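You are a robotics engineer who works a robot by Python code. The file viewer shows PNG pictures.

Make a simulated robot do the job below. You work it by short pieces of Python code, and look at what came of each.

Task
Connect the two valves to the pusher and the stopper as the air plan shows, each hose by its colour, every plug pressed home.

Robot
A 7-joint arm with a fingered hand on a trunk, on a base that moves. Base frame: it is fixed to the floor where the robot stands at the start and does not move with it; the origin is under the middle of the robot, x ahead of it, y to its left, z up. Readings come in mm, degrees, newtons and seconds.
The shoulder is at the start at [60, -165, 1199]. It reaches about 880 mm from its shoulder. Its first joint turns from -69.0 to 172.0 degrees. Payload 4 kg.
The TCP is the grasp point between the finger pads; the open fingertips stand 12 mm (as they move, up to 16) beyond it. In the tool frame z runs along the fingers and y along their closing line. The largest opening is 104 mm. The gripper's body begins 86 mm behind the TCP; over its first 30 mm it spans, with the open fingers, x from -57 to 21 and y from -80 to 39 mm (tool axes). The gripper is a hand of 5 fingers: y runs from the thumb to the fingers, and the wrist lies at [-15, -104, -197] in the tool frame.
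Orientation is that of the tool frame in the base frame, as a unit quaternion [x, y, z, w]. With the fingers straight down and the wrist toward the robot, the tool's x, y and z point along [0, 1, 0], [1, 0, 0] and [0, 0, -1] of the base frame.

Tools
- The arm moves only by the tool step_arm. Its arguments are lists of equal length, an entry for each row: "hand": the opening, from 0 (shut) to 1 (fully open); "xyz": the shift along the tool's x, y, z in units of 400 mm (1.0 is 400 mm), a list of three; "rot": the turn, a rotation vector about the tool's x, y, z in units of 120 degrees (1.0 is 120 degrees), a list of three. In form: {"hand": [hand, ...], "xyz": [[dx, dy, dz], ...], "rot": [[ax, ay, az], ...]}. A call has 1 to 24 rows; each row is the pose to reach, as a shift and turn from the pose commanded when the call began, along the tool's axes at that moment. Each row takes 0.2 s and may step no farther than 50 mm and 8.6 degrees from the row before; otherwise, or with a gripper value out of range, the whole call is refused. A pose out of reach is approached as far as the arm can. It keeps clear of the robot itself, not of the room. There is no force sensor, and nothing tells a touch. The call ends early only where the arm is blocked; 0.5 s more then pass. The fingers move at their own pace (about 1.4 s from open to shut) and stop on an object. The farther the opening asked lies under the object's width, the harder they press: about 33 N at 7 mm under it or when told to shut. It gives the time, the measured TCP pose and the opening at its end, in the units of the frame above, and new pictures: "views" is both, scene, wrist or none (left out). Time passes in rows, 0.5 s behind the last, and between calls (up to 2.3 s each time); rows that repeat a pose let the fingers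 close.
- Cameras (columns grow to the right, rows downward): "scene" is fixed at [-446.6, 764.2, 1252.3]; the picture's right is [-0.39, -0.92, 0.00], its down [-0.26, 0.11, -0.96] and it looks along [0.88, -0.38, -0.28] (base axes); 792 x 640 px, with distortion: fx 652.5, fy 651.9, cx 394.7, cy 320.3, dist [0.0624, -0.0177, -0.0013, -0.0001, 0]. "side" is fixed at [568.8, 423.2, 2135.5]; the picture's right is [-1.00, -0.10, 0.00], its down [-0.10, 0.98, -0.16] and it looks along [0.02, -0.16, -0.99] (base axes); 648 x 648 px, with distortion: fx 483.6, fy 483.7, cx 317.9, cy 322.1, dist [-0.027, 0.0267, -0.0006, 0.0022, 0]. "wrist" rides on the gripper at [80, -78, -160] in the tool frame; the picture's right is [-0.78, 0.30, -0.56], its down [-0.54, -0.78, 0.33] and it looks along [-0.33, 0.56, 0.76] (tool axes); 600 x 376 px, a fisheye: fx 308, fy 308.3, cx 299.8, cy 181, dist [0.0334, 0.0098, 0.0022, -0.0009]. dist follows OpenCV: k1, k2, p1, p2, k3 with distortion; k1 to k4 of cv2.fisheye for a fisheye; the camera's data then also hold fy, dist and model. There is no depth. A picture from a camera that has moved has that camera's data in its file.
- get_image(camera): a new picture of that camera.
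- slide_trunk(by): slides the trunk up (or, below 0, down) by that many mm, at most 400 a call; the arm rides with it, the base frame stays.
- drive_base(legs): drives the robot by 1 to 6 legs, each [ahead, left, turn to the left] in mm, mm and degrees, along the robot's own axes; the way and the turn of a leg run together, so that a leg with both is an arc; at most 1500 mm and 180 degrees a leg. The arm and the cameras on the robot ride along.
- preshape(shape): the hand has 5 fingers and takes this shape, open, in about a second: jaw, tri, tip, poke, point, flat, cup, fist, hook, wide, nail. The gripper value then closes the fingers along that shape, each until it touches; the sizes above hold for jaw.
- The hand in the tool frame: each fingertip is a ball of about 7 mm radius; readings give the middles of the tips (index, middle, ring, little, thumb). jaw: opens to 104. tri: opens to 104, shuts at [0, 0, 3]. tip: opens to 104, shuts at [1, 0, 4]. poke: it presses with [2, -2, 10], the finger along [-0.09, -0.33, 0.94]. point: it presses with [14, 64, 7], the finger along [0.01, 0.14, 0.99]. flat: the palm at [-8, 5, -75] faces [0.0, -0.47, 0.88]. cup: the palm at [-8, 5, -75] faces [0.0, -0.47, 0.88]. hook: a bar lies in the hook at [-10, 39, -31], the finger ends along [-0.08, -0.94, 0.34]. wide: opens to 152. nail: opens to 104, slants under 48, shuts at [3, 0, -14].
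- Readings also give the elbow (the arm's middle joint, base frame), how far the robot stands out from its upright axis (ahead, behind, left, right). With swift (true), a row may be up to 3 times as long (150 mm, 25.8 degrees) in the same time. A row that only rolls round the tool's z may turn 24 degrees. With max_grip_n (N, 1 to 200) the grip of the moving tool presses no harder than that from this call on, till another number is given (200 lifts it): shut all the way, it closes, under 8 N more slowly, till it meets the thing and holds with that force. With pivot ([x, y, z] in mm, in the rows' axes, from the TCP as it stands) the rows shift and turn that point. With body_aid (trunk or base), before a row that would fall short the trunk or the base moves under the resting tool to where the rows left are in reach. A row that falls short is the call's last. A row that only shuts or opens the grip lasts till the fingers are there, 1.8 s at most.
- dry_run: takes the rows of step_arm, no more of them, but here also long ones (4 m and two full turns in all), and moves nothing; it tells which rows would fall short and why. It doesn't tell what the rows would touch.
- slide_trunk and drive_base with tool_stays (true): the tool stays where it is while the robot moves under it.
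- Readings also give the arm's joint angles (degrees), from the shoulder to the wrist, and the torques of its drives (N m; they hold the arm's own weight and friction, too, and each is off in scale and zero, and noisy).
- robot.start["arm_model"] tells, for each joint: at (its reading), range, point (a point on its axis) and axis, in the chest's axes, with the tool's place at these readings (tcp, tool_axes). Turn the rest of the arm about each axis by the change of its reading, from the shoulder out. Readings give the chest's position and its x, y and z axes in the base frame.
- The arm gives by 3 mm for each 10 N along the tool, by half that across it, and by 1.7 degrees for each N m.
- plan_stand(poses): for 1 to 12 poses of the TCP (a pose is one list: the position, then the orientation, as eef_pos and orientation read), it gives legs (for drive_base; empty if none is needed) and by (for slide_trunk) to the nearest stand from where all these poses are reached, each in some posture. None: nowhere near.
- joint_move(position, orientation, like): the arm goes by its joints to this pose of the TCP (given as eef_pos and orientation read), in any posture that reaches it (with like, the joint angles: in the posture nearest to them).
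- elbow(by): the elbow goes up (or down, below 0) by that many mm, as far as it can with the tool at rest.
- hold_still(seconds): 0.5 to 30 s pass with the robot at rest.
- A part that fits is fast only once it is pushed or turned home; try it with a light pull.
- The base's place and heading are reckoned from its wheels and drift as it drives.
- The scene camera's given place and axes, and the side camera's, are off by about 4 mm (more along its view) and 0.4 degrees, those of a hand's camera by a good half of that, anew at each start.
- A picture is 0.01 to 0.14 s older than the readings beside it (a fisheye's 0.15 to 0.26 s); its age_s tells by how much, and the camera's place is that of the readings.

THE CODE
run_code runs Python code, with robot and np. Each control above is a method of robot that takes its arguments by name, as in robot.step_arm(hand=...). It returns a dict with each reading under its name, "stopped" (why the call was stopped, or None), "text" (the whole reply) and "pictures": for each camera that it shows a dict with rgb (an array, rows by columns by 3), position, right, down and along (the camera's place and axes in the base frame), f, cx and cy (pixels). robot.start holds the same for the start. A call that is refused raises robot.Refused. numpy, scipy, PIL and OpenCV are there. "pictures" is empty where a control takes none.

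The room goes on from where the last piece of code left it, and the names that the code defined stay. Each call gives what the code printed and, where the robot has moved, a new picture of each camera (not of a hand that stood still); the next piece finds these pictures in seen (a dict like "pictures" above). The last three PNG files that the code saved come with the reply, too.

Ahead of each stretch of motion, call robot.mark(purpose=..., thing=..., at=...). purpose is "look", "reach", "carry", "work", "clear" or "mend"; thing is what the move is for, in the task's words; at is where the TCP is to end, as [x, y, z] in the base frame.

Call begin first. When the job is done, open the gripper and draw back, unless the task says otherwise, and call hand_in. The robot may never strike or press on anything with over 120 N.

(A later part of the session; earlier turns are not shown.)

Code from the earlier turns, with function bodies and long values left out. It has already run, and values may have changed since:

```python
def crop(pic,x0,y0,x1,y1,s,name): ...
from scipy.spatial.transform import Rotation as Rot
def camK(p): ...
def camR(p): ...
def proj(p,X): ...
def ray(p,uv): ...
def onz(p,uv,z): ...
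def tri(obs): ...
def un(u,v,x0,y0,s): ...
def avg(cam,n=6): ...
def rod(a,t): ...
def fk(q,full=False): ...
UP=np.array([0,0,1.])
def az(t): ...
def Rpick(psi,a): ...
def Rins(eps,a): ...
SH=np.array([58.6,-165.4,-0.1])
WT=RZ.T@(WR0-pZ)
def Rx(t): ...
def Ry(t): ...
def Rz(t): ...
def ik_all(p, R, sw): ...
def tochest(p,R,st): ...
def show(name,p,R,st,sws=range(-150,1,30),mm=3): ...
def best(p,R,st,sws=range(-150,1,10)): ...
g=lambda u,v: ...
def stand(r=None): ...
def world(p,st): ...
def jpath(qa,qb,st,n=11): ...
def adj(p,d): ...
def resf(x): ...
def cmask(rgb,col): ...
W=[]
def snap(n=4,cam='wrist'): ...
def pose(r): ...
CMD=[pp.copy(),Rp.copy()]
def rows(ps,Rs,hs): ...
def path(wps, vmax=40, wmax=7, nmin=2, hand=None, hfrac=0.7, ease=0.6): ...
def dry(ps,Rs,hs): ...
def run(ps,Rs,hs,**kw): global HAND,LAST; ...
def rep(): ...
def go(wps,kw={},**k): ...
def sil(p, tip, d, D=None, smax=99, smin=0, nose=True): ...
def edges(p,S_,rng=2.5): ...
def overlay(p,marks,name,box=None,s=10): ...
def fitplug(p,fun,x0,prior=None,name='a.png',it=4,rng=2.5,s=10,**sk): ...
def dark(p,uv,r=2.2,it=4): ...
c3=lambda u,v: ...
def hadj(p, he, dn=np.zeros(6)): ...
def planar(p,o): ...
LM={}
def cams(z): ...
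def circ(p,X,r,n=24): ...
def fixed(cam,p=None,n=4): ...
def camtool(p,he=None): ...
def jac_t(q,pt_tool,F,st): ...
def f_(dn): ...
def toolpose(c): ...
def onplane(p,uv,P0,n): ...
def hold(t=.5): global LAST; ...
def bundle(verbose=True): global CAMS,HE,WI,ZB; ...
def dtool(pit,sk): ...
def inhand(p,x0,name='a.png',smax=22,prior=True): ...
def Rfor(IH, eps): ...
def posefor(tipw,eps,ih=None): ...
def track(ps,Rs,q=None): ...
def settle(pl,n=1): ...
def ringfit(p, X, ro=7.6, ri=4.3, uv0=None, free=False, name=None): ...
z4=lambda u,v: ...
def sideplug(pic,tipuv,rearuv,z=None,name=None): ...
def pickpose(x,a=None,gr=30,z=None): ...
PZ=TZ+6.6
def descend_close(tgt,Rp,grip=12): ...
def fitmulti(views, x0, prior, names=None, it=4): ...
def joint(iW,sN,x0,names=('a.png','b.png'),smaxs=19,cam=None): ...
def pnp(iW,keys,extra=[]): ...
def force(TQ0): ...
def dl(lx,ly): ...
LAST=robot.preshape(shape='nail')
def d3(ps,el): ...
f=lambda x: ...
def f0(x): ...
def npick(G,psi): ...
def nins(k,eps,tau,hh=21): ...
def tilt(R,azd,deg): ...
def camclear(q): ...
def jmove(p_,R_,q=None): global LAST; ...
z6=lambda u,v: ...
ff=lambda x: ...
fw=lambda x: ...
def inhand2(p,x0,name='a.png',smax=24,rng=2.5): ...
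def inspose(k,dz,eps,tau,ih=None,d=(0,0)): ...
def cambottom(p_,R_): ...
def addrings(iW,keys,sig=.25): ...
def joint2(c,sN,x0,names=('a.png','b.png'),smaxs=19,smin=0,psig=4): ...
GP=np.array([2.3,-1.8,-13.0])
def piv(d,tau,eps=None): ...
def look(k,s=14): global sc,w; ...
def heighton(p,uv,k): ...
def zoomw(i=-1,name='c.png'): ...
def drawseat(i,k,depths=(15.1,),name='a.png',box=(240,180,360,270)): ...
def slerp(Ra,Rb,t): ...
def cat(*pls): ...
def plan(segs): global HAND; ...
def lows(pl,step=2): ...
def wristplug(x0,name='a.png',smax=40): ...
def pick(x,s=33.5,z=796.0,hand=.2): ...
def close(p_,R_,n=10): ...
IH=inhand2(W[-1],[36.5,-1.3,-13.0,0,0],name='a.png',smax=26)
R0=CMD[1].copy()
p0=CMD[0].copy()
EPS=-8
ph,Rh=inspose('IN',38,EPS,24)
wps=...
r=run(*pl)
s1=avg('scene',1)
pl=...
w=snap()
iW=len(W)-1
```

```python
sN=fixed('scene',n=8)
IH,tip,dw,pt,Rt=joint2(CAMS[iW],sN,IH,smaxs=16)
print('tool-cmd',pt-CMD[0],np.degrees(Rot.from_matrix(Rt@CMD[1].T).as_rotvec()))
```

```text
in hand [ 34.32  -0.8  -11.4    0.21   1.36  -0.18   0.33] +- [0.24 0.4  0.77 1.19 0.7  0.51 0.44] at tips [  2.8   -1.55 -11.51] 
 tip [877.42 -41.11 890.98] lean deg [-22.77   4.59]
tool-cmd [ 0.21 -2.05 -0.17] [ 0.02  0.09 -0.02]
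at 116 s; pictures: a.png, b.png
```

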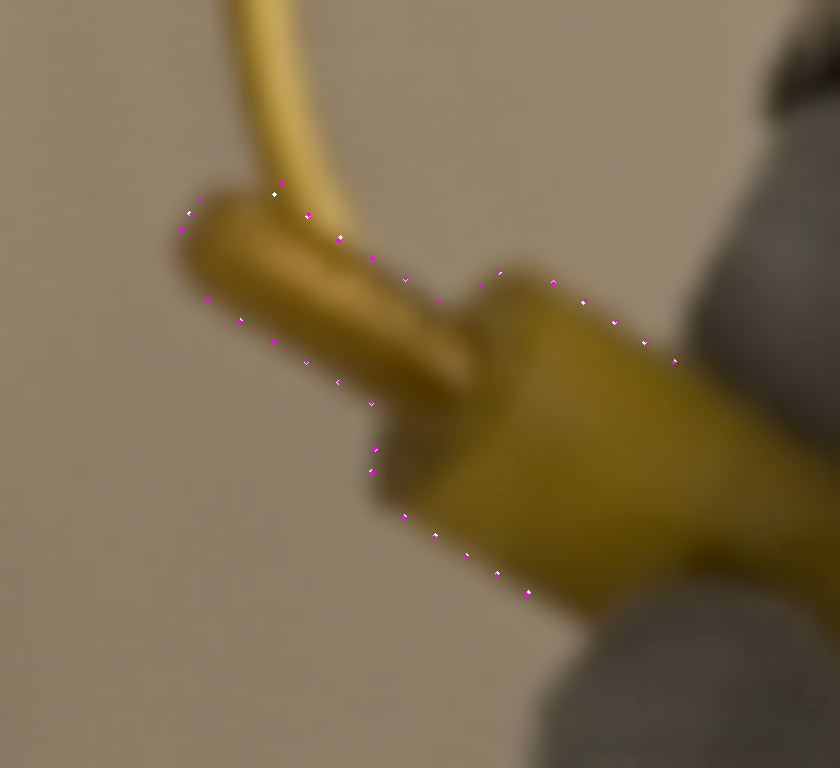

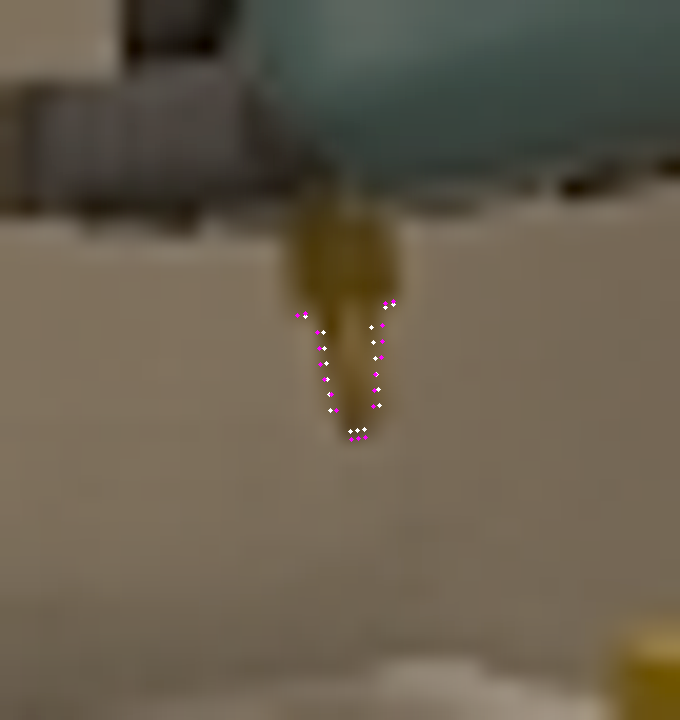

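```python
off=(pt-CMD[0])*.75
pe,Re=inspose('IN',2.0,EPS,11.5); pe=pe-off
pm,Rm=inspose('IN',16,EPS,14); pm=pm-off
pl=settle(path([(pm,Rm),(pe,Re)],vmax=8,wmax=3,ease=.8),2); print(len(pl[0]),cambottom(pe,Re),pe+Re@[84,-85,-170]); print(dry(*pl))
for t in track(pl[0][::2],pl[1][::2]): print(t)
```

```text
8 818.3022513244322 [703.53 -98.35 837.87]
every row is in reach
fingertips at the last pose, as now bent (base frame): [[884.0, -28.0, 885.0], [841.0, -35.0, 906.0], [838.0, -36.0, 925.0], [835.0, -36.0, 937.0], [880.0, -51.0, 886.0]]
(array([  11.,   51.,  -19.,   77.,  124.,  -18., -151.]), 21, -68)
(array([   7.,   42.,   -8.,   74.,  124.,  -23., -166.]), 6, -56)
(array([   6.,   33.,    1.,   70.,  121.,  -29., -176.]), -4, -44)
(array([   6.,   31.,    4.,   69.,  119.,  -31., -177.]), -5, -40)
at 116 s; pictures: scene, wrist, side
```

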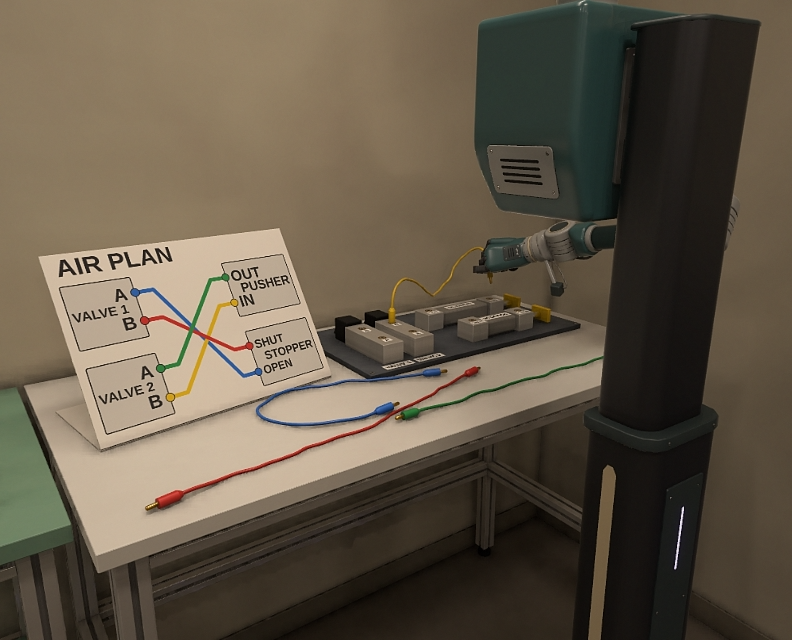

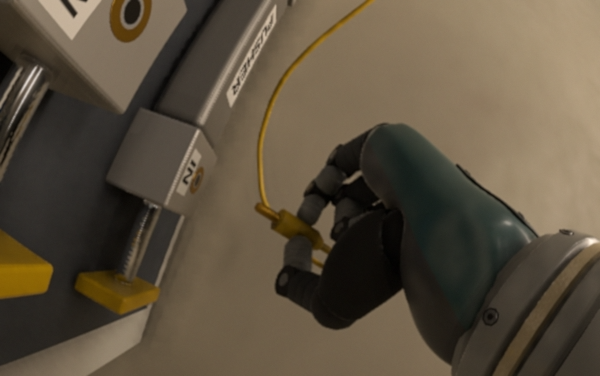

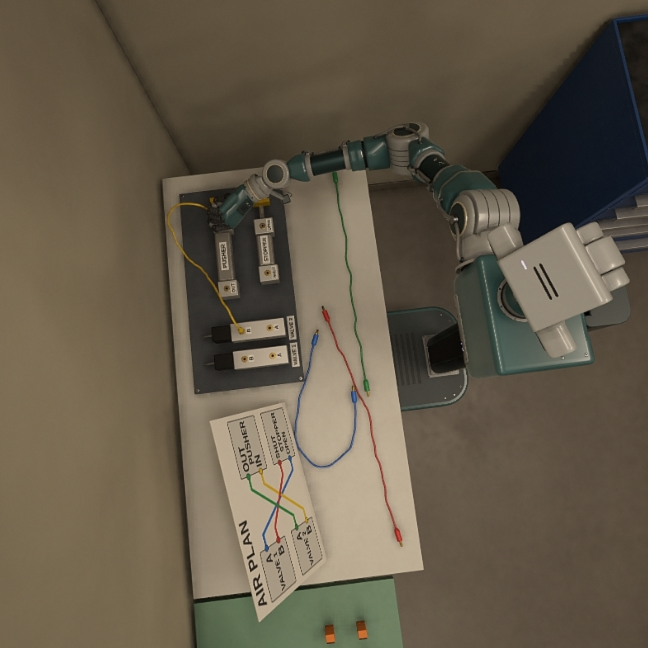

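```python
st=stand()
for eps in (-8,0,5):
    p_,R_=inspose('IN',2.0,eps,11.5); pc,Rc=tochest(p_,R_,st); print('eps',eps,'cam',(p_+R_@[84,-85,-170]).round())
    for sw in range(-110,-10,15):
        for q,m,el in ik_all(pc,Rc,sw):
            if abs(q[1])<90 and m>-12: print('  ',sw,q.round(),round(m))
```

```text
eps -8 cam [ 704. -100.  838.]
   -110 [  38.   61.  -80.   69. -115.  -33.  107.] 49
   -110 [ 38.  61. -80.  69.  65.  33. -73.] 67
   -95 [  24.   58.  -55.   69. -136.  -26.  117.] 28
   -95 [ 24.  58. -55.  69.  44.  26. -63.] 67
   -80 [  14.   52.  -34.   69. -165.  -22.  135.] -1
   -80 [ 14.  52. -34.  69.  15.  22. -45.] 67
   -65 [  8.  44. -18.  69. 161. -22. 159.] 3
   -65 [  8.  44. -18.  69. -19.  22. -21.] 67
   -50 [  6.  36.  -4.  69. 133. -27. 176.] -4
   -50 [  6.  36.  -4.  69. -47.  27.  -4.] 59
   -35 [   7.   28.    9.   69.  113.  -34. -175.] -3
   -35 [  7.  28.   9.  69. -67.  34.   5.] 51
   -20 [   9.   20.   20.   69.   98.  -43. -171.] 1
   -20 [  9.  20.  20.  69. -82.  43.   9.] 43
eps 0 cam [ 714. -124.  838.]
   -110 [  39.   60.  -79.   62. -136.  -38.  125.] 28
   -110 [ 39.  60. -79.  62.  44.  38. -55.] 60
   -95 [  25.   57.  -55.   62. -157.  -34.  136.] 7
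   -95 [ 25.  57. -55.  62.  23.  34. -44.] 60
   -80 [ 16.  51. -34.  62.  -2.  32. -29.] 60
   -65 [ 12.  45. -18.  62. 153. -34. 165.] 7
   -65 [ 12.  45. -18.  62. -27.  34. -15.] 60
   -50 [ 10.  37.  -4.  62. 132. -39. 175.] -3
   -50 [ 10.  37.  -4.  62. -48.  39.  -5.] 60
   -35 [  10.   30.    9.   62.  114.  -46. -178.] -6
   -35 [ 10.  30.   9.  62. -66.  46.   2.] 53
   -20 [  12.   22.   21.   62.  100.  -53. -175.] -3
   -20 [ 12.  22.  21.  62. -80.  53.   5.] 45
eps 5 cam [ 722. -138.  838.]
   -110 [  39.   59.  -79.   58. -146.  -43.  133.] 18
   -110 [ 39.  59. -79.  58.  34.  43. -47.] 56
   -95 [  28.   56.  -55.   58. -166.  -40.  144.] -2
   -95 [ 28.  56. -55.  58.  14.  40. -36.] 56
   -80 [ 19.  51. -35.  58. 172. -39. 155.] -8
   -80 [ 19.  51. -35.  58.  -8.  39. -25.] 56
   -65 [ 14.  45. -19.  58. 150. -42. 166.] 6
   -65 [ 14.  45. -19.  58. -30.  42. -14.] 56
   -50 [ 13.  38.  -4.  58. 131. -47. 174.] -2
   -50 [ 13.  38.  -4.  58. -49.  47.  -6.] 56
   -35 [ 13.  31.   9.  58. 115. -53. 180.] -8
   -35 [ 13.  31.   9.  58. -65.  53.  -0.] 54
   -20 [  15.   24.   21.   58.  100.  -60. -178.] -6
   -20 [ 15.  24.  21.  58. -80.  60.   2.] 47
at 116 s; pictures: none, as the robot has not moved
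```

```python
for eps in (-14,-20,-26):
  for dz,tau in ((38,24),(2,11.5),(-20,18)):
    p_,R_=inspose('IN',dz,eps,tau); pc,Rc=tochest(p_,R_,st); print('eps',eps,dz,tau,'cam',(p_+R_@[84,-85,-170]).round())
    for sw in range(-95,-20,15):
        for q,m,el in ik_all(pc,Rc,sw):
            if abs(q[1])<90 and q[5]<0: print('  ',sw,q.round(),round(m))
```

```text
eps -14 38 24 cam [699. -81. 910.]
   -95 [  30.   64.  -58.   80. -112.   -8.  107.] 52
   -80 [  16.   58.  -34.   80.  138.   -5. -154.] 18
   -65 [   9.   49.  -17.   80.   98.  -14. -125.] 47
   -50 [   7.   40.   -3.   80.   86.  -24. -124.] 48
   -35 [   8.   31.    8.   80.   77.  -33. -127.] 45
eps -14 2 11.5 cam [698. -81. 838.]
   -95 [  24.   58.  -56.   72. -114.  -24.   97.] 50
   -80 [  13.   52.  -35.   72. -140.  -17.  112.] 24
   -65 [  7.  44. -19.  72. 177. -14. 145.] -13
   -50 [  5.  36.  -5.  72. 135. -18. 175.] -3
   -35 [   5.   27.    7.   72.  111.  -26. -171.] 1
eps -14 -20 18 cam [697. -81. 835.]
   -95 [  26.   56.  -58.   69. -120.  -20.  107.] 44
   -80 [  16.   51.  -37.   69. -153.  -14.  130.] 11
   -65 [ 10.  44. -21.  69. 157. -13. 168.] 4
   -50 [   7.   36.   -6.   69.  122.  -19. -168.] 4
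   -35 [   7.   27.    6.   69.  102.  -27. -160.] 12
eps -20 38 24 cam [695. -62. 910.]
   -95 [ 31.  64. -60.  83. -62. -12.  59.] 61
   -80 [ 16.  58. -35.  83. -15.  -5.   1.] 61
   -65 [  9.  49. -18.  83.  58. -10. -83.] 61
   -50 [   6.   40.   -5.   83.   66.  -19. -103.] 61
   -35 [   7.   30.    7.   83.   65.  -28. -113.] 53
eps -20 2 11.5 cam [695. -62. 838.]
   -95 [ 25.  57. -59.  75. -91. -26.  77.] 69
   -80 [  13.   52.  -37.   75. -107.  -17.   81.] 57
   -65 [   7.   44.  -21.   75. -142.   -9.  105.] 22
   -50 [  4.  35.  -7.  75. 143.  -9. 169.] 3
   -35 [   4.   26.    5.   75.  107.  -17. -167.] 5
eps -20 -20 18 cam [694. -62. 835.]
   -95 [ 27.  56. -60.  72. -93. -21.  83.] 70
   -80 [  16.   51.  -39.   72. -111.  -12.   89.] 53
   -65 [   9.   43.  -22.   72. -170.   -6.  137.] -6
   -50 [   6.   35.   -8.   72.  117.  -10. -162.] 10
   -35 [   6.   27.    5.   72.   95.  -19. -152.] 20
eps -26 38 24 cam [694. -43. 910.]
   -95 [ 32.  64. -62.  85. -43. -19.  43.] 59
   -80 [ 17.  57. -38.  85. -23. -13.  11.] 59
   -65 [  9.  49. -20.  85.  13. -12. -36.] 59
   -50 [  6.  39.  -6.  85.  38. -17. -74.] 59
   -35 [  6.  29.   5.  85.  48. -24. -95.] 52
eps -26 2 11.5 cam [694. -43. 838.]
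   -95 [ 26.  57. -62.  77. -74. -31.  62.] 67
   -80 [ 14.  51. -40.  77. -81. -21.  57.] 67
   -65 [  7.  43. -23.  77. -90. -12.  55.] 66
   -50 [   4.   35.   -9.   77. -126.   -2.   79.] 38
   -35 [   3.   26.    3.   77.   96.   -8. -155.] 17
eps -26 -20 18 cam [693. -42. 835.]
   -95 [ 28.  56. -63.  74. -72. -25.  65.] 70
   -80 [ 16.  51. -42.  74. -77. -16.  57.] 70
   -65 [  9.  43. -24.  74. -79.  -7.  48.] 66
   -50 [   6.   35.  -10.   74.   68.   -2. -111.] 58
   -35 [   5.   26.    3.   74.   79.  -11. -134.] 38
at 116 s; pictures: none, as the robot has not moved
```

```python
EPS=-12
pe,Re=inspose('IN',2.0,EPS,12.5); pe=pe-off
pm,Rm=inspose('IN',16,EPS,16); pm=pm-off
pf,Rf=inspose('IN',-24,EPS,19,ih=[34.3,-.8,-3]); 
t=dry(*path([(pm,Rm),(pe,Re),(pf,Rf)],vmax=8,wmax=3)); print(t)
if t.startswith('every'):
    robot.mark(purpose='carry',thing='yellow plug to pusher IN',at=pe.round().tolist())
    run(*settle(path([(pm,Rm),(pe,Re)],vmax=7,wmax=2.5,ease=.8),2)); TQ0=np.array(LAST['joint torques'])
    look('IN'); print(LAST['elbow'])
    p=hadj(W[-1],HE); pt,Rt=toolpose(p); print('tip-hole',pt+Rt@IH[:3]-LM['IN'])
```

```text
every row is in reach
fingertips at the last pose, as now bent (base frame): [[881.0, -29.0, 861.0], [840.0, -34.0, 887.0], [840.0, -35.0, 906.0], [838.0, -35.0, 918.0], [876.0, -51.0, 862.0]]
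eef [898.6 -40.5 884.9] err [ 1.33  0.55 -1.07] [ 0.    0.16 -0.09] w 7.3 tips [3.8, 8.7, -13.2] [2.6, -12.6, -15.1] 
 q [5.1, 30.9, 3.5, 72.0, 115.7, -25.5, -171.8] tq [9.2, 10.11, 4.45, 6.84, 0.46, 0.05, 0.07] chest z 1299.8
[373.7, -90.2, 1014.3]
tip-hole [0.42 0.7  1.9 ]
at 119 s; pictures: scene, wrist, side, a.png, c.png
```

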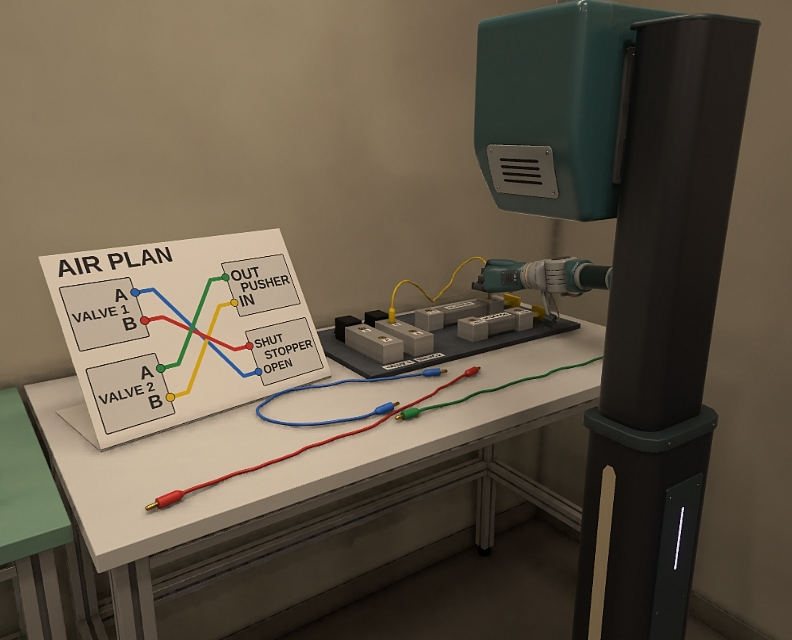

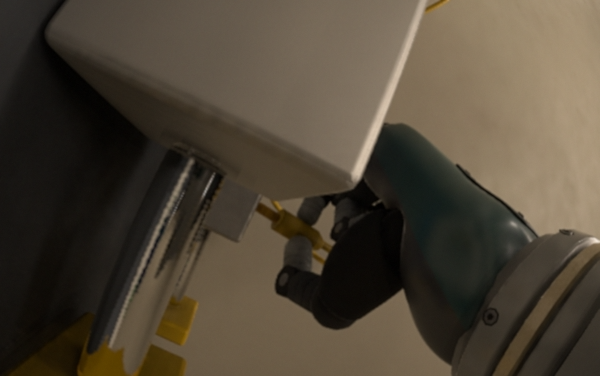

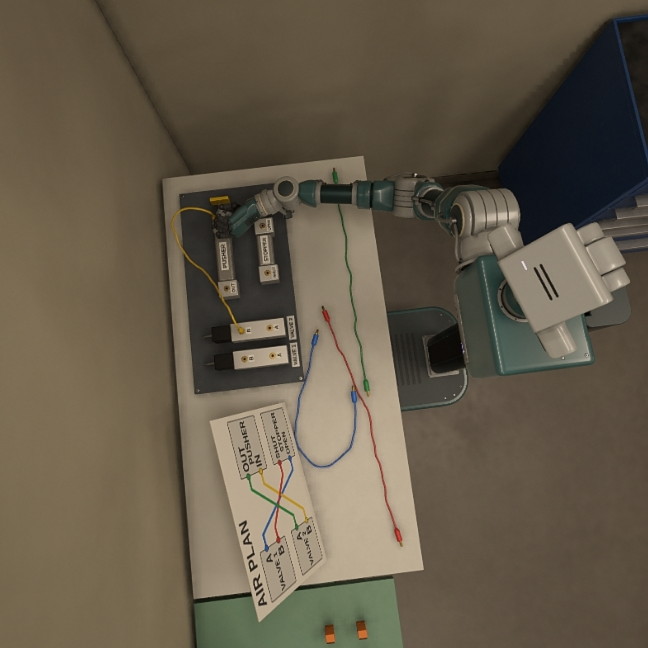

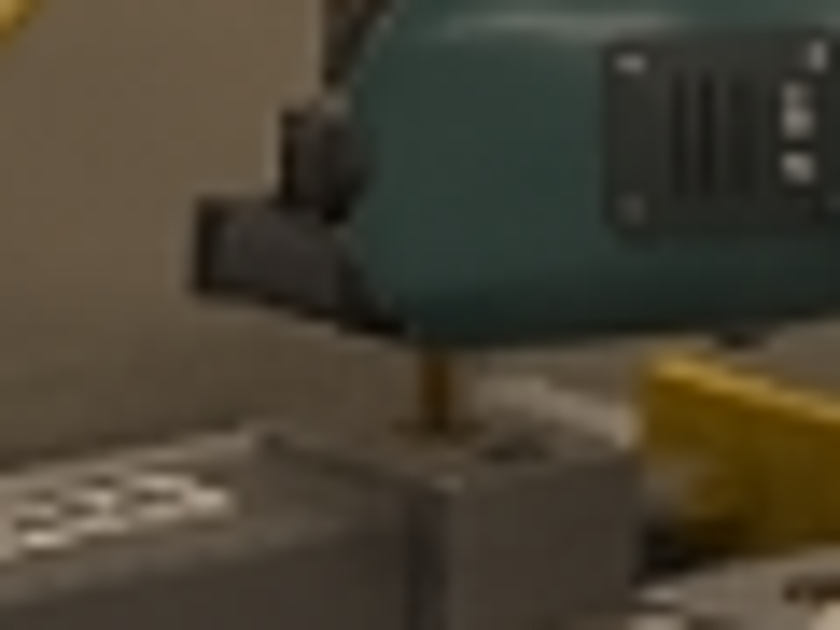

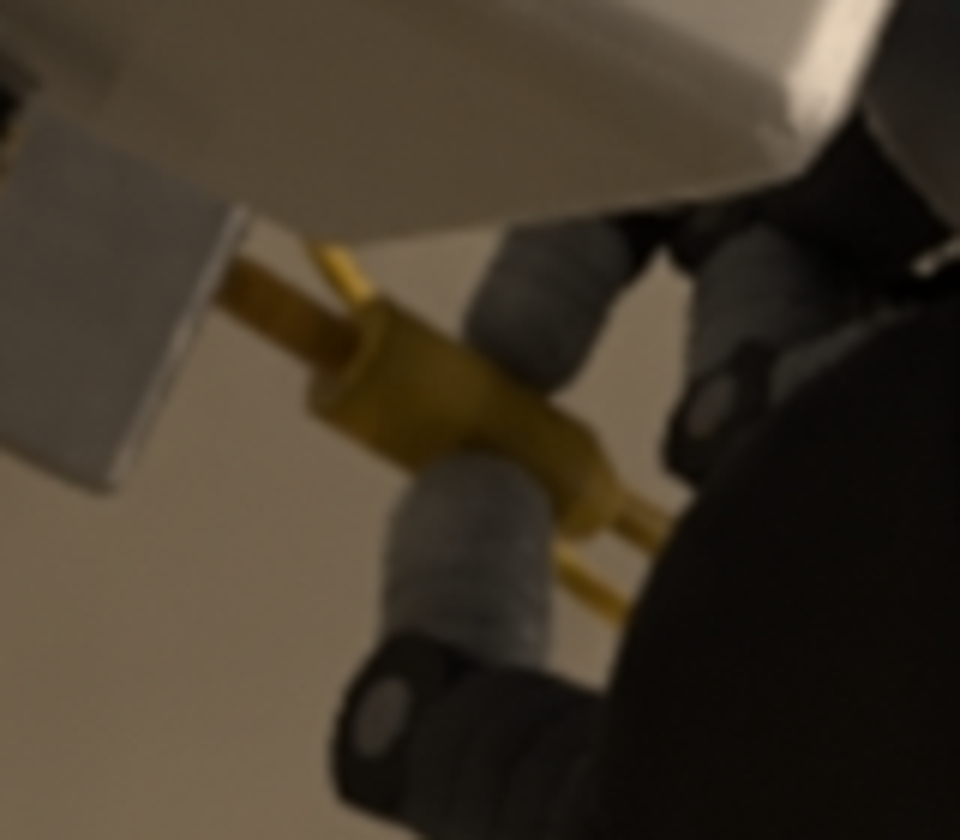

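```python
def setins(k,tiphole):
    global GP,LP,BIAS,KEY,DW
    d=dtool(IH[3],IH[4]); LP=(IH[0]-2.8)/d[0]; GP=IH[:3]-d*LP; KEY=k; DW=CMD[1]@d
    BIAS=(CMD[0]+CMD[1]@GP)-(LM[k]+np.array(tiphole)-LP*DW); print('L',LP,'GP',GP,'bias',BIAS,'lean',np.degrees(DW[:2]))
def atdepth(dp,tau,up=1.,dy=0.):
    d=DW*(1-up)-UP*up; d/=np.linalg.norm(d); R=Rins(EPS,tau)
    g=LM[KEY]-UP*dp-LP*d+BIAS+R[:,1]*dy; return g-R@GP,R
setins('IN',[.7,0,1.9])
w_=[atdepth(4.5,14,0),atdepth(7,15,.8),atdepth(10.5,16,1,-.5)]
print([round(cambottom(*a),1) for a in w_])
robot.mark(purpose='work',thing='yellow plug into pusher IN',at=atdepth(15,19)[0].round().tolist())
run(*settle(path(w_,vmax=2.2,ease=.2),2),max_grip_n=15)
print(force(TQ0),cambottom(*CMD)); look('IN'); drawseat(-1,'IN',(15.1,9),name='c.png')
```

```text
L 31.525620404233777 GP [  2.8   -1.55 -11.51] bias [-0.86  1.54  0.23] lean [-11.64   3.87]
[np.float64(819.8), np.float64(821.3), np.float64(821.1)]
eef [891.3 -39.9 874.8] err [ 1.24 -0.49  1.22] [-0.14 -0.05 -0.03] w 7.2 tips [3.8, 8.7, -13.2] [2.4, -13.1, -15.1] 
 q [4.5, 31.8, 2.5, 72.7, 110.8, -25.1, -164.2] tq [6.56, 8.89, 4.02, 5.2, 0.35, -0.01, 0.13] chest z 1299.5
[2.03 0.69 2.73] 821.0560844237613
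at 121 s; pictures: scene, wrist, side, a.png, c.png
```

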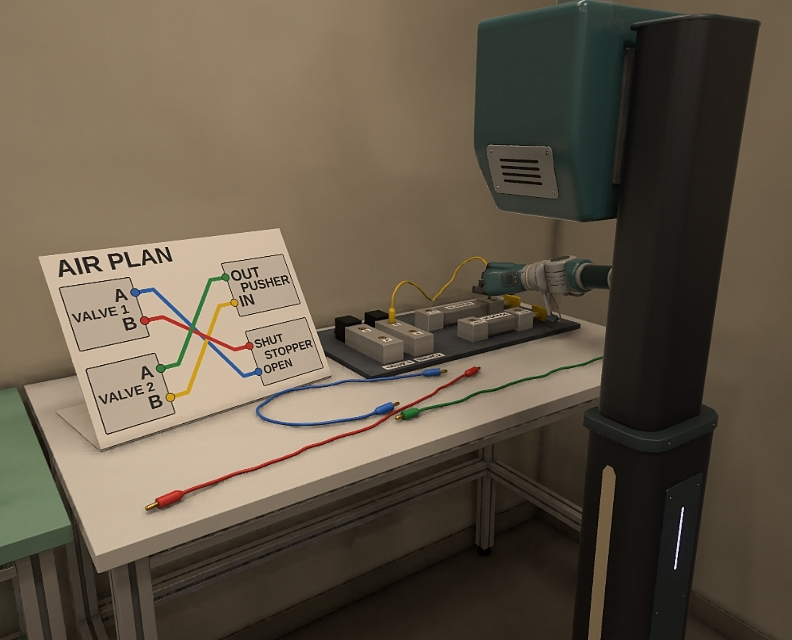

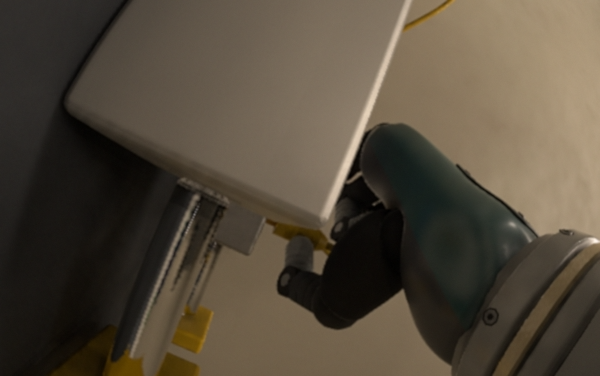

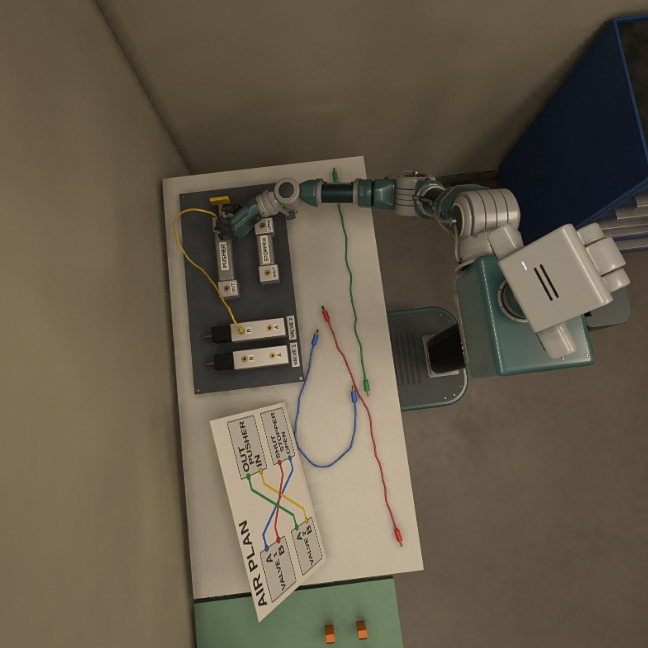

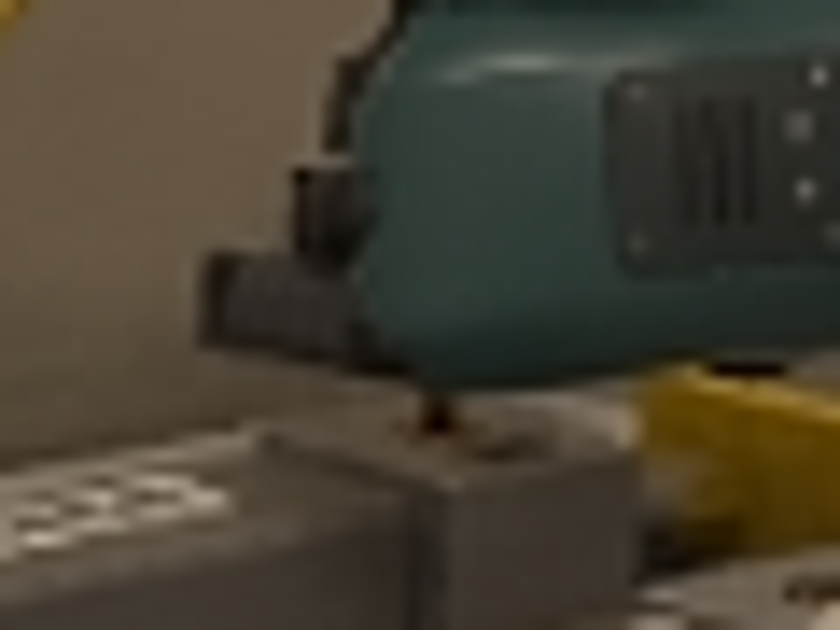

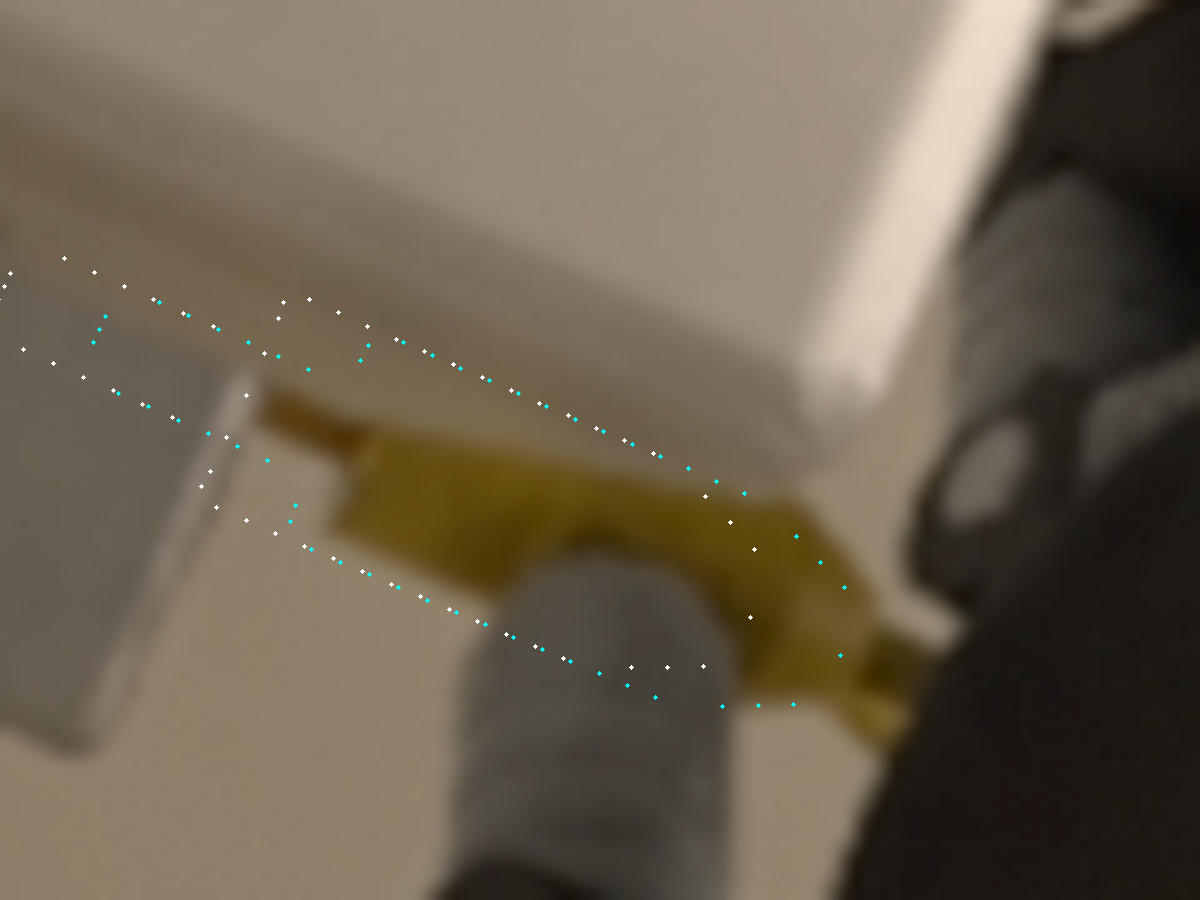

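```python
w_=[atdepth(15,17,1,-1.2),atdepth(27,19.3,1,-1.5)]
print([round(cambottom(*a),1) for a in w_])
run(*settle(path(w_,vmax=2.2,ease=.2),2),max_grip_n=21)
print(force(TQ0),cambottom(*pose(LAST))); look('IN'); drawseat(-1,'IN',(15.1,11),name='c.png')
```

```text
[np.float64(819.8), np.float64(815.4)]
eef [890.7 -38.1 864. ] err [0.9  2.28 7.6 ] [ 0.34 -0.1   0.  ] w 6.6 tips [3.7, 10.8, -14.2] [-0.6, -12.5, -14.9] 
 q [5.7, 32.8, 0.5, 70.6, 109.9, -25.4, -160.5] tq [2.58, 7.96, 1.98, 0.05, -0.48, 0.14, 0.24] chest z 1298.5
[-3.21  2.08 14.23] 822.3972508179708
at 123 s; pictures: scene, wrist, side, a.png, c.png
```

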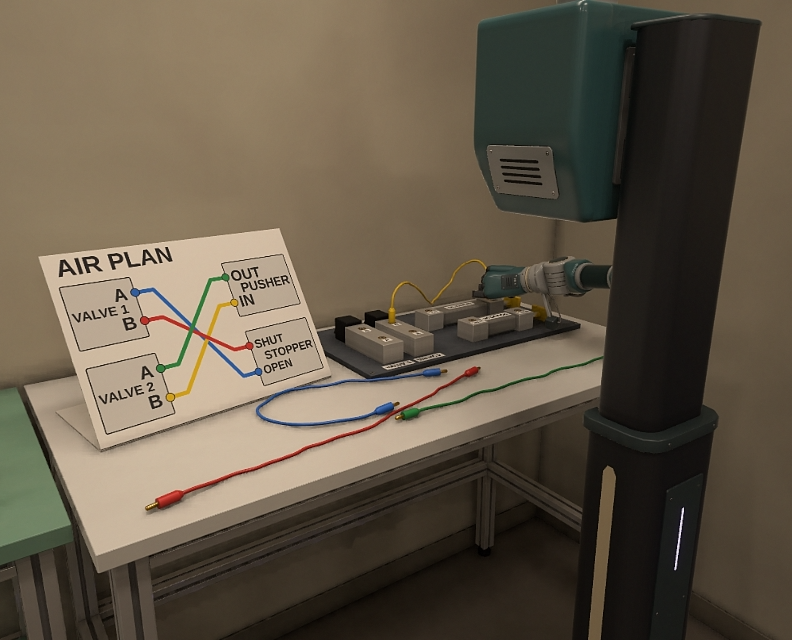

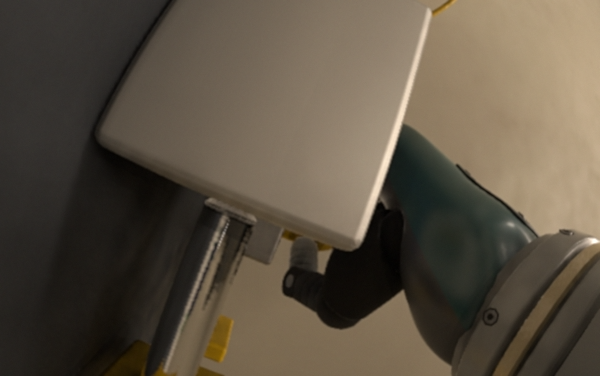

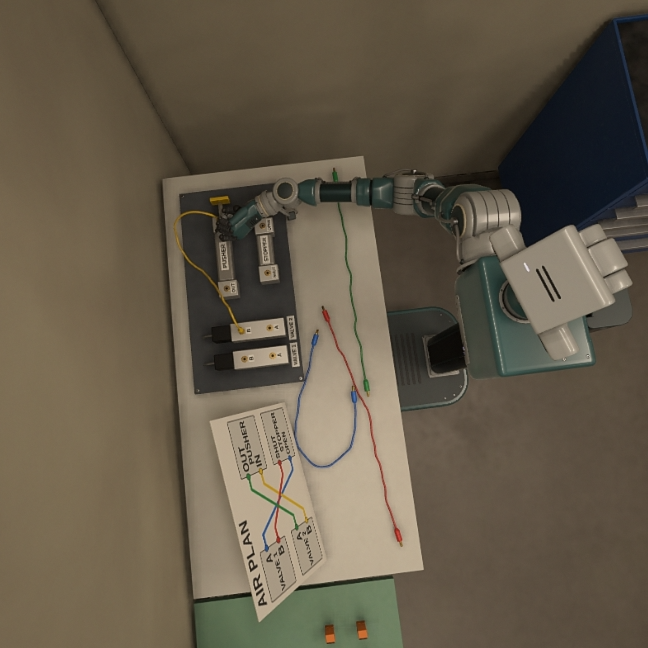

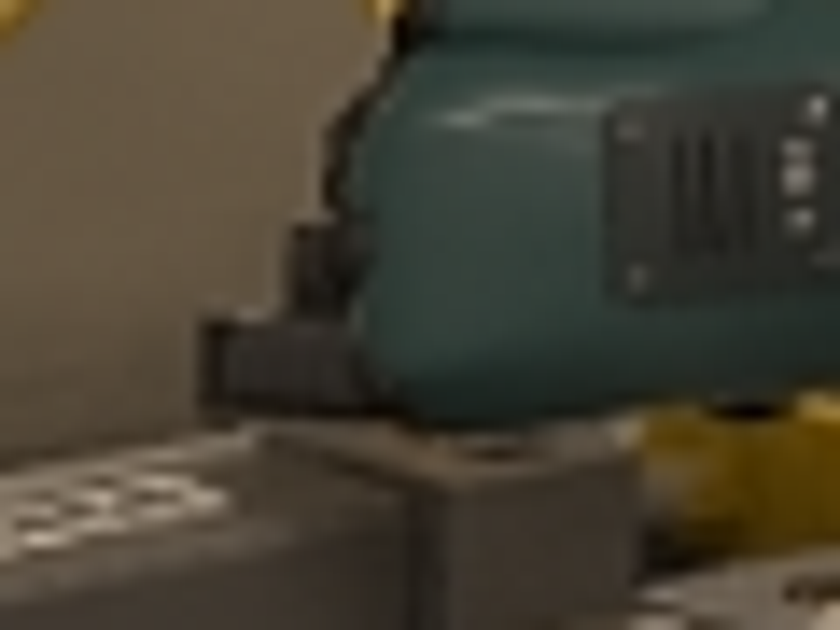

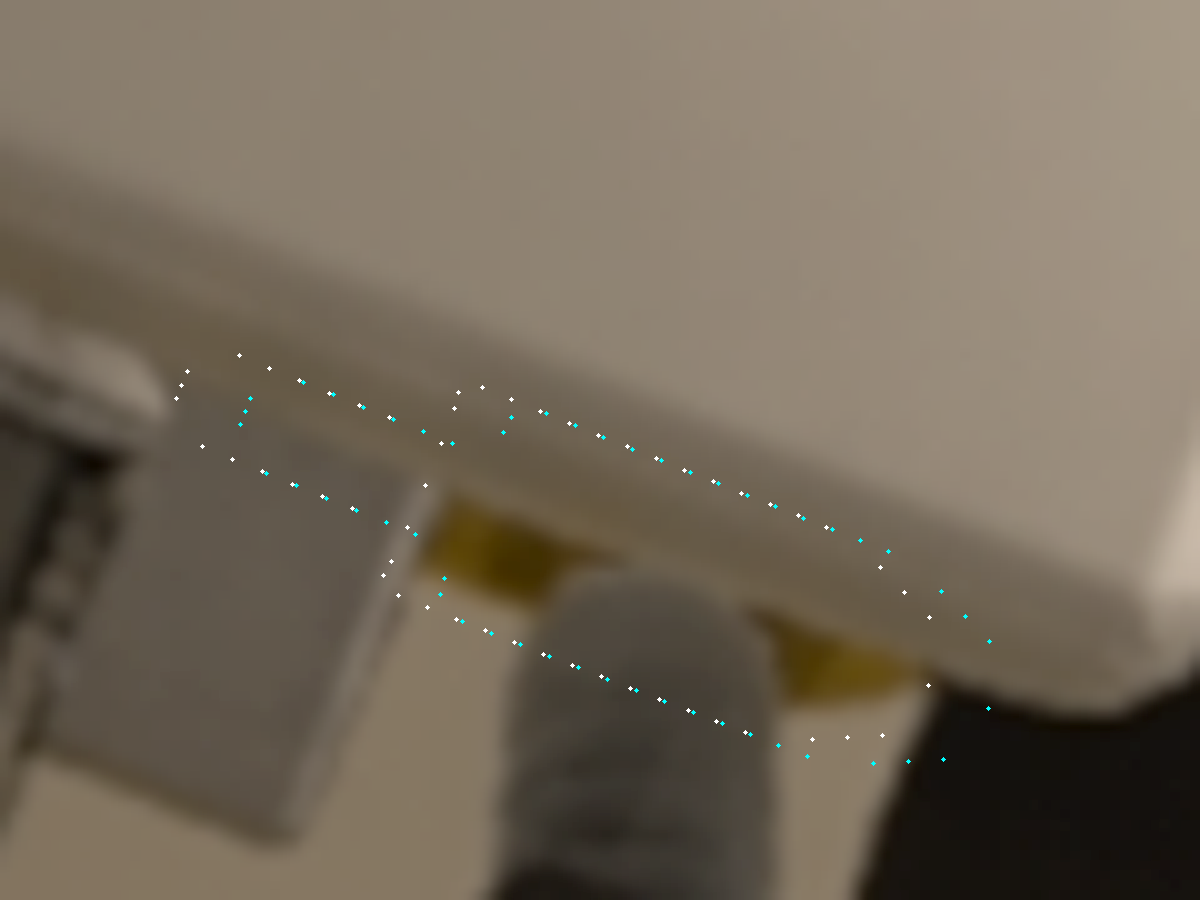

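```python
robot.mark(purpose='work',thing='light pull on the yellow plug in pusher IN',at=atdepth(15,19.3)[0].round().tolist())
pl=plan([([atdepth(29,19.3,1,-1.0)],dict(vmax=1.5,ease=.2)),([atdepth(15.5,19.3,1,0)],dict(vmax=4,ease=.5))])
run(*settle(pl,2),max_grip_n=21)
print(force(TQ0),cambottom(*pose(LAST))); look('IN'); drawseat(-1,'IN',(15.1,11),name='c.png')
```

```text
eef [891.4 -40.1 865.8] err [ 1.29 -1.19 -2.1 ] [-0.05  0.19 -0.01] w 6.2 tips [3.7, 10.8, -14.2] [3.2, -13.2, -14.0] 
 q [5.0, 33.9, -0.4, 72.5, 108.5, -24.2, -157.7] tq [10.57, 10.3, 6.49, 7.81, 0.83, 0.26, -0.05] chest z 1298.2
[ 1.77  0.87 -4.06] 825.5878718888641
at 125 s; pictures: scene, wrist, side, a.png, c.png
```

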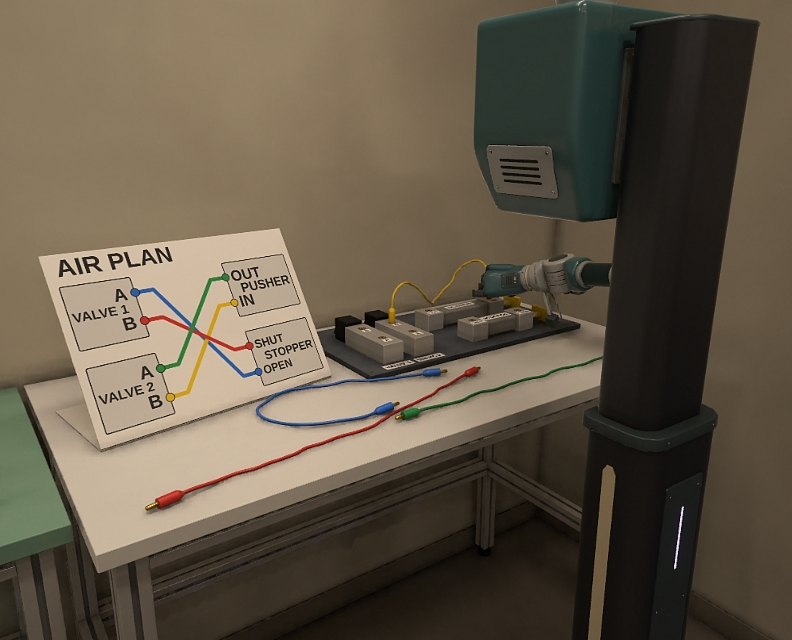

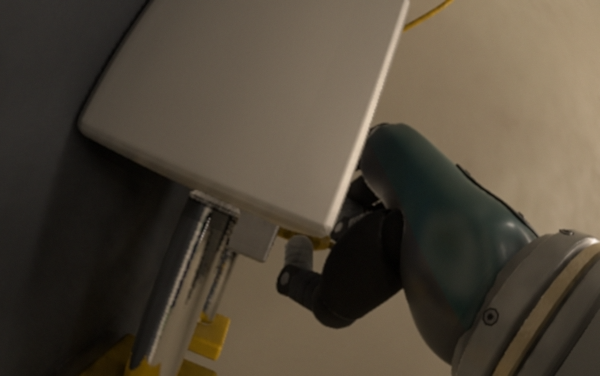

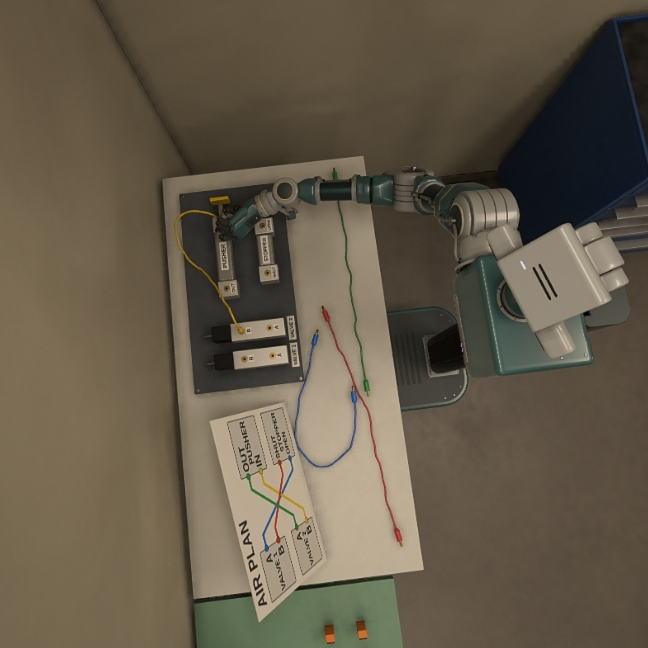

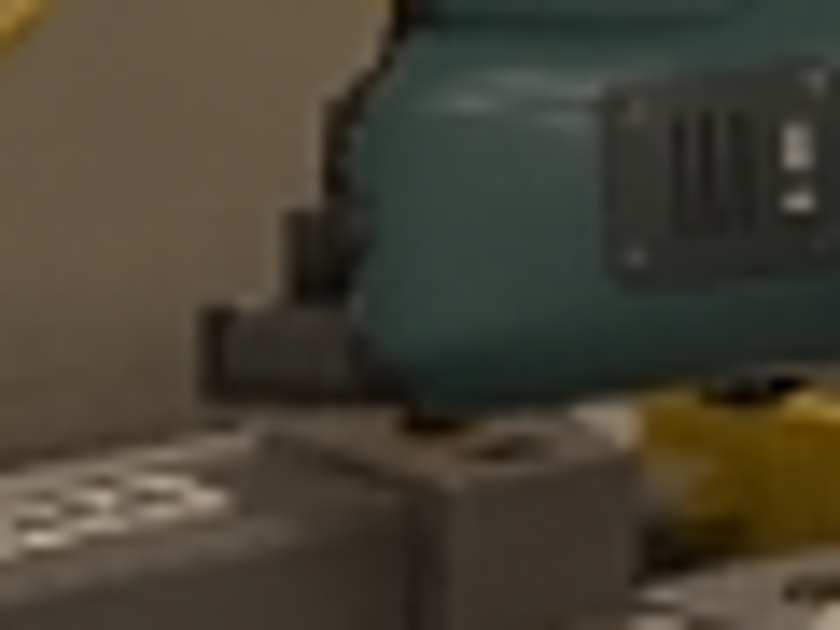

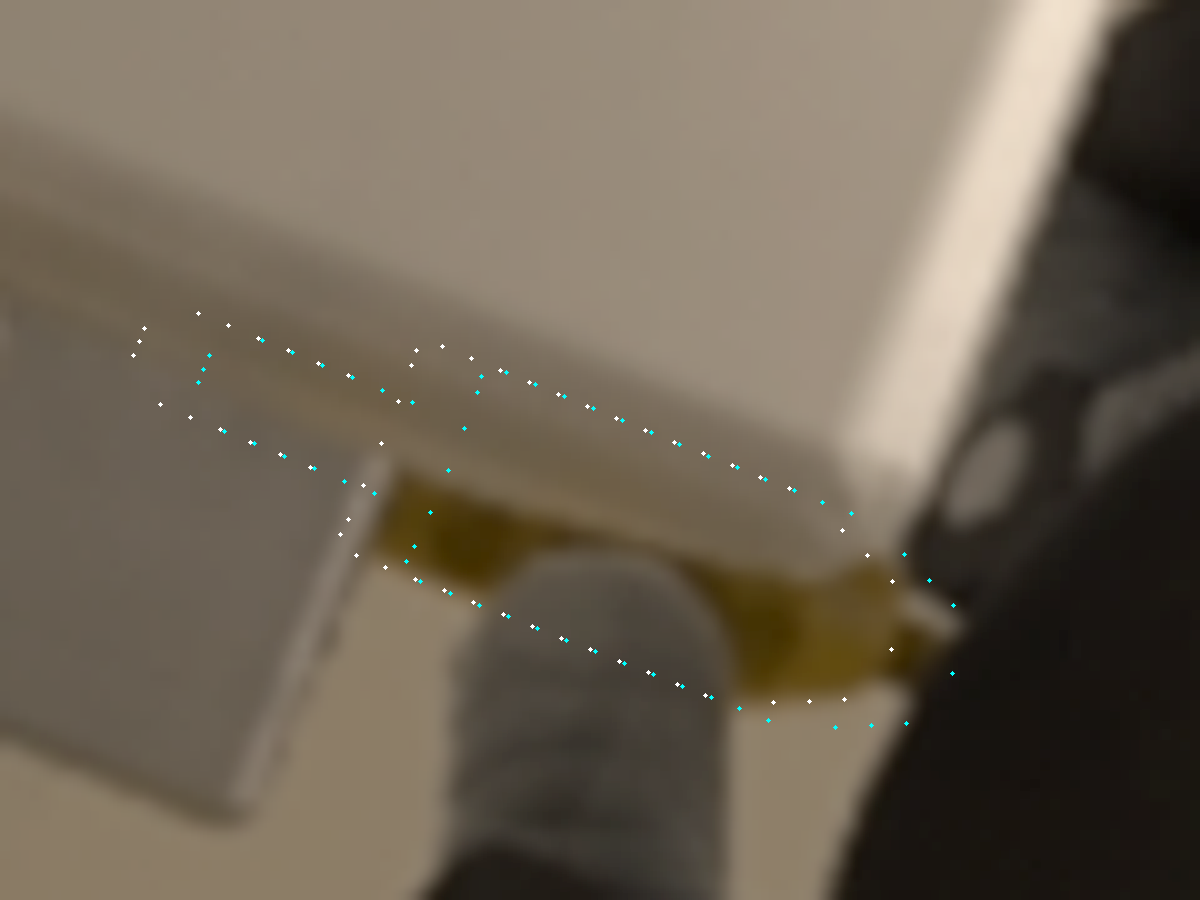

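```python
sd=fixed('side',n=6); crop(sd,300,150,400,250,9,'c.png')
gR=sideplug(sd,proj(sd,[573,-228.5,PZ])[0],proj(sd,[567.5,-182,PZ])[0],name='a.png')
gL=sideplug(sd,proj(sd,[433,367,PZ])[0],proj(sd,[441,320,PZ])[0],name='b.png')
st=stand()
def branches(p_,R_,st,thr=0,step=15):
    pc,Rc=tochest(p_,R_,st); print('L',round(np.linalg.norm(pc+Rc@WT-SH)))
    for sw in range(-180,30,step):
        for q,m,el in ik_all(pc,Rc,sw):
            if m>thr: print('  ',sw,q.round(),round(m,1))
for x in (gR,gL):
    G=np.r_[x[:2],0]-az(x[2])*34; p_,R_=npick(G,x[2]); print(p_); branches(p_,R_,st)
```

```text
fit rms px 0.27 n 21 / 54
[ 573.  -228.5  809. ] -83.25442035251707 [ 570.94 -224.49  -88.19]
fit rms px 0.49 n 46 / 51
[433. 367. 809.] 99.65989307844247 [434.6  365.79  94.6 ]
[ 569.29 -188.02  797.5 ]
L 541
   -135 [  75.   69. -130.   77.  109.  -72. -170.] 1.8
   -135 [  75.   69. -130.   77.  -71.   72.   10.] 17.0
   -120 [  49.   73.  -93.   77.   97.  -82. -168.] 4.0
   -120 [ 49.  73. -93.  77. -83.  82.  12.] 33.2
   -105 [  22.   70.  -55.   77.   85.  -91. -168.] 4.1
   -105 [ 22.  70. -55.  77. -95.  91.  12.] 23.6
   -90 [   6.   63.  -29.   77.   73. -101. -170.] 2.3
   -90 [   6.   63.  -29.   77. -107.  101.   10.] 14.1
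   -75 [  -0.   55.  -12.   77. -119.  110.    6.] 5.3
[438.03 329.45 797.5 ]
L 387
   -105 [  71.  -11. -145.  115.   31.  -93.  160.] 2.5
   -105 [  71.  -11. -145.  115. -149.   93.  -20.] 2.5
   -90 [  63.   -2. -137.  115.   23.  -99.  149.] 10.2
   -90 [  63.   -2. -137.  115. -157.   99.  -31.] 6.6
   -75 [  54.    7. -128.  115.   13. -103.  136.] 12.5
   -60 [  44.   13. -117.  115.    2. -104.  123.] 10.8
   -45 [  32.   18. -105.  115.   -8. -104.  110.] 11.5
   -30 [  19.   20.  -93.  115.  -19. -100.   97.] 14.5
   -30 [ 19.  20. -93. 115. 161. 100. -83.] 2.6
   -15 [  6.  19. -80. 115. -28. -95.  85.] 19.7
   -15 [  6.  19. -80. 115. 152.  95. -95.] 11.8
   0 [ -6.  16. -67. 115. -36. -88.  74.] 26.5
   0 [  -6.   16.  -67.  115.  144.   88. -106.] 19.6
   15 [-17.  10. -56. 115. -42. -80.  63.] 28.6
   15 [ -17.   10.  -56.  115.  138.   80. -117.] 26.1
at 125 s; pictures: c.png, a.png, b.png
```

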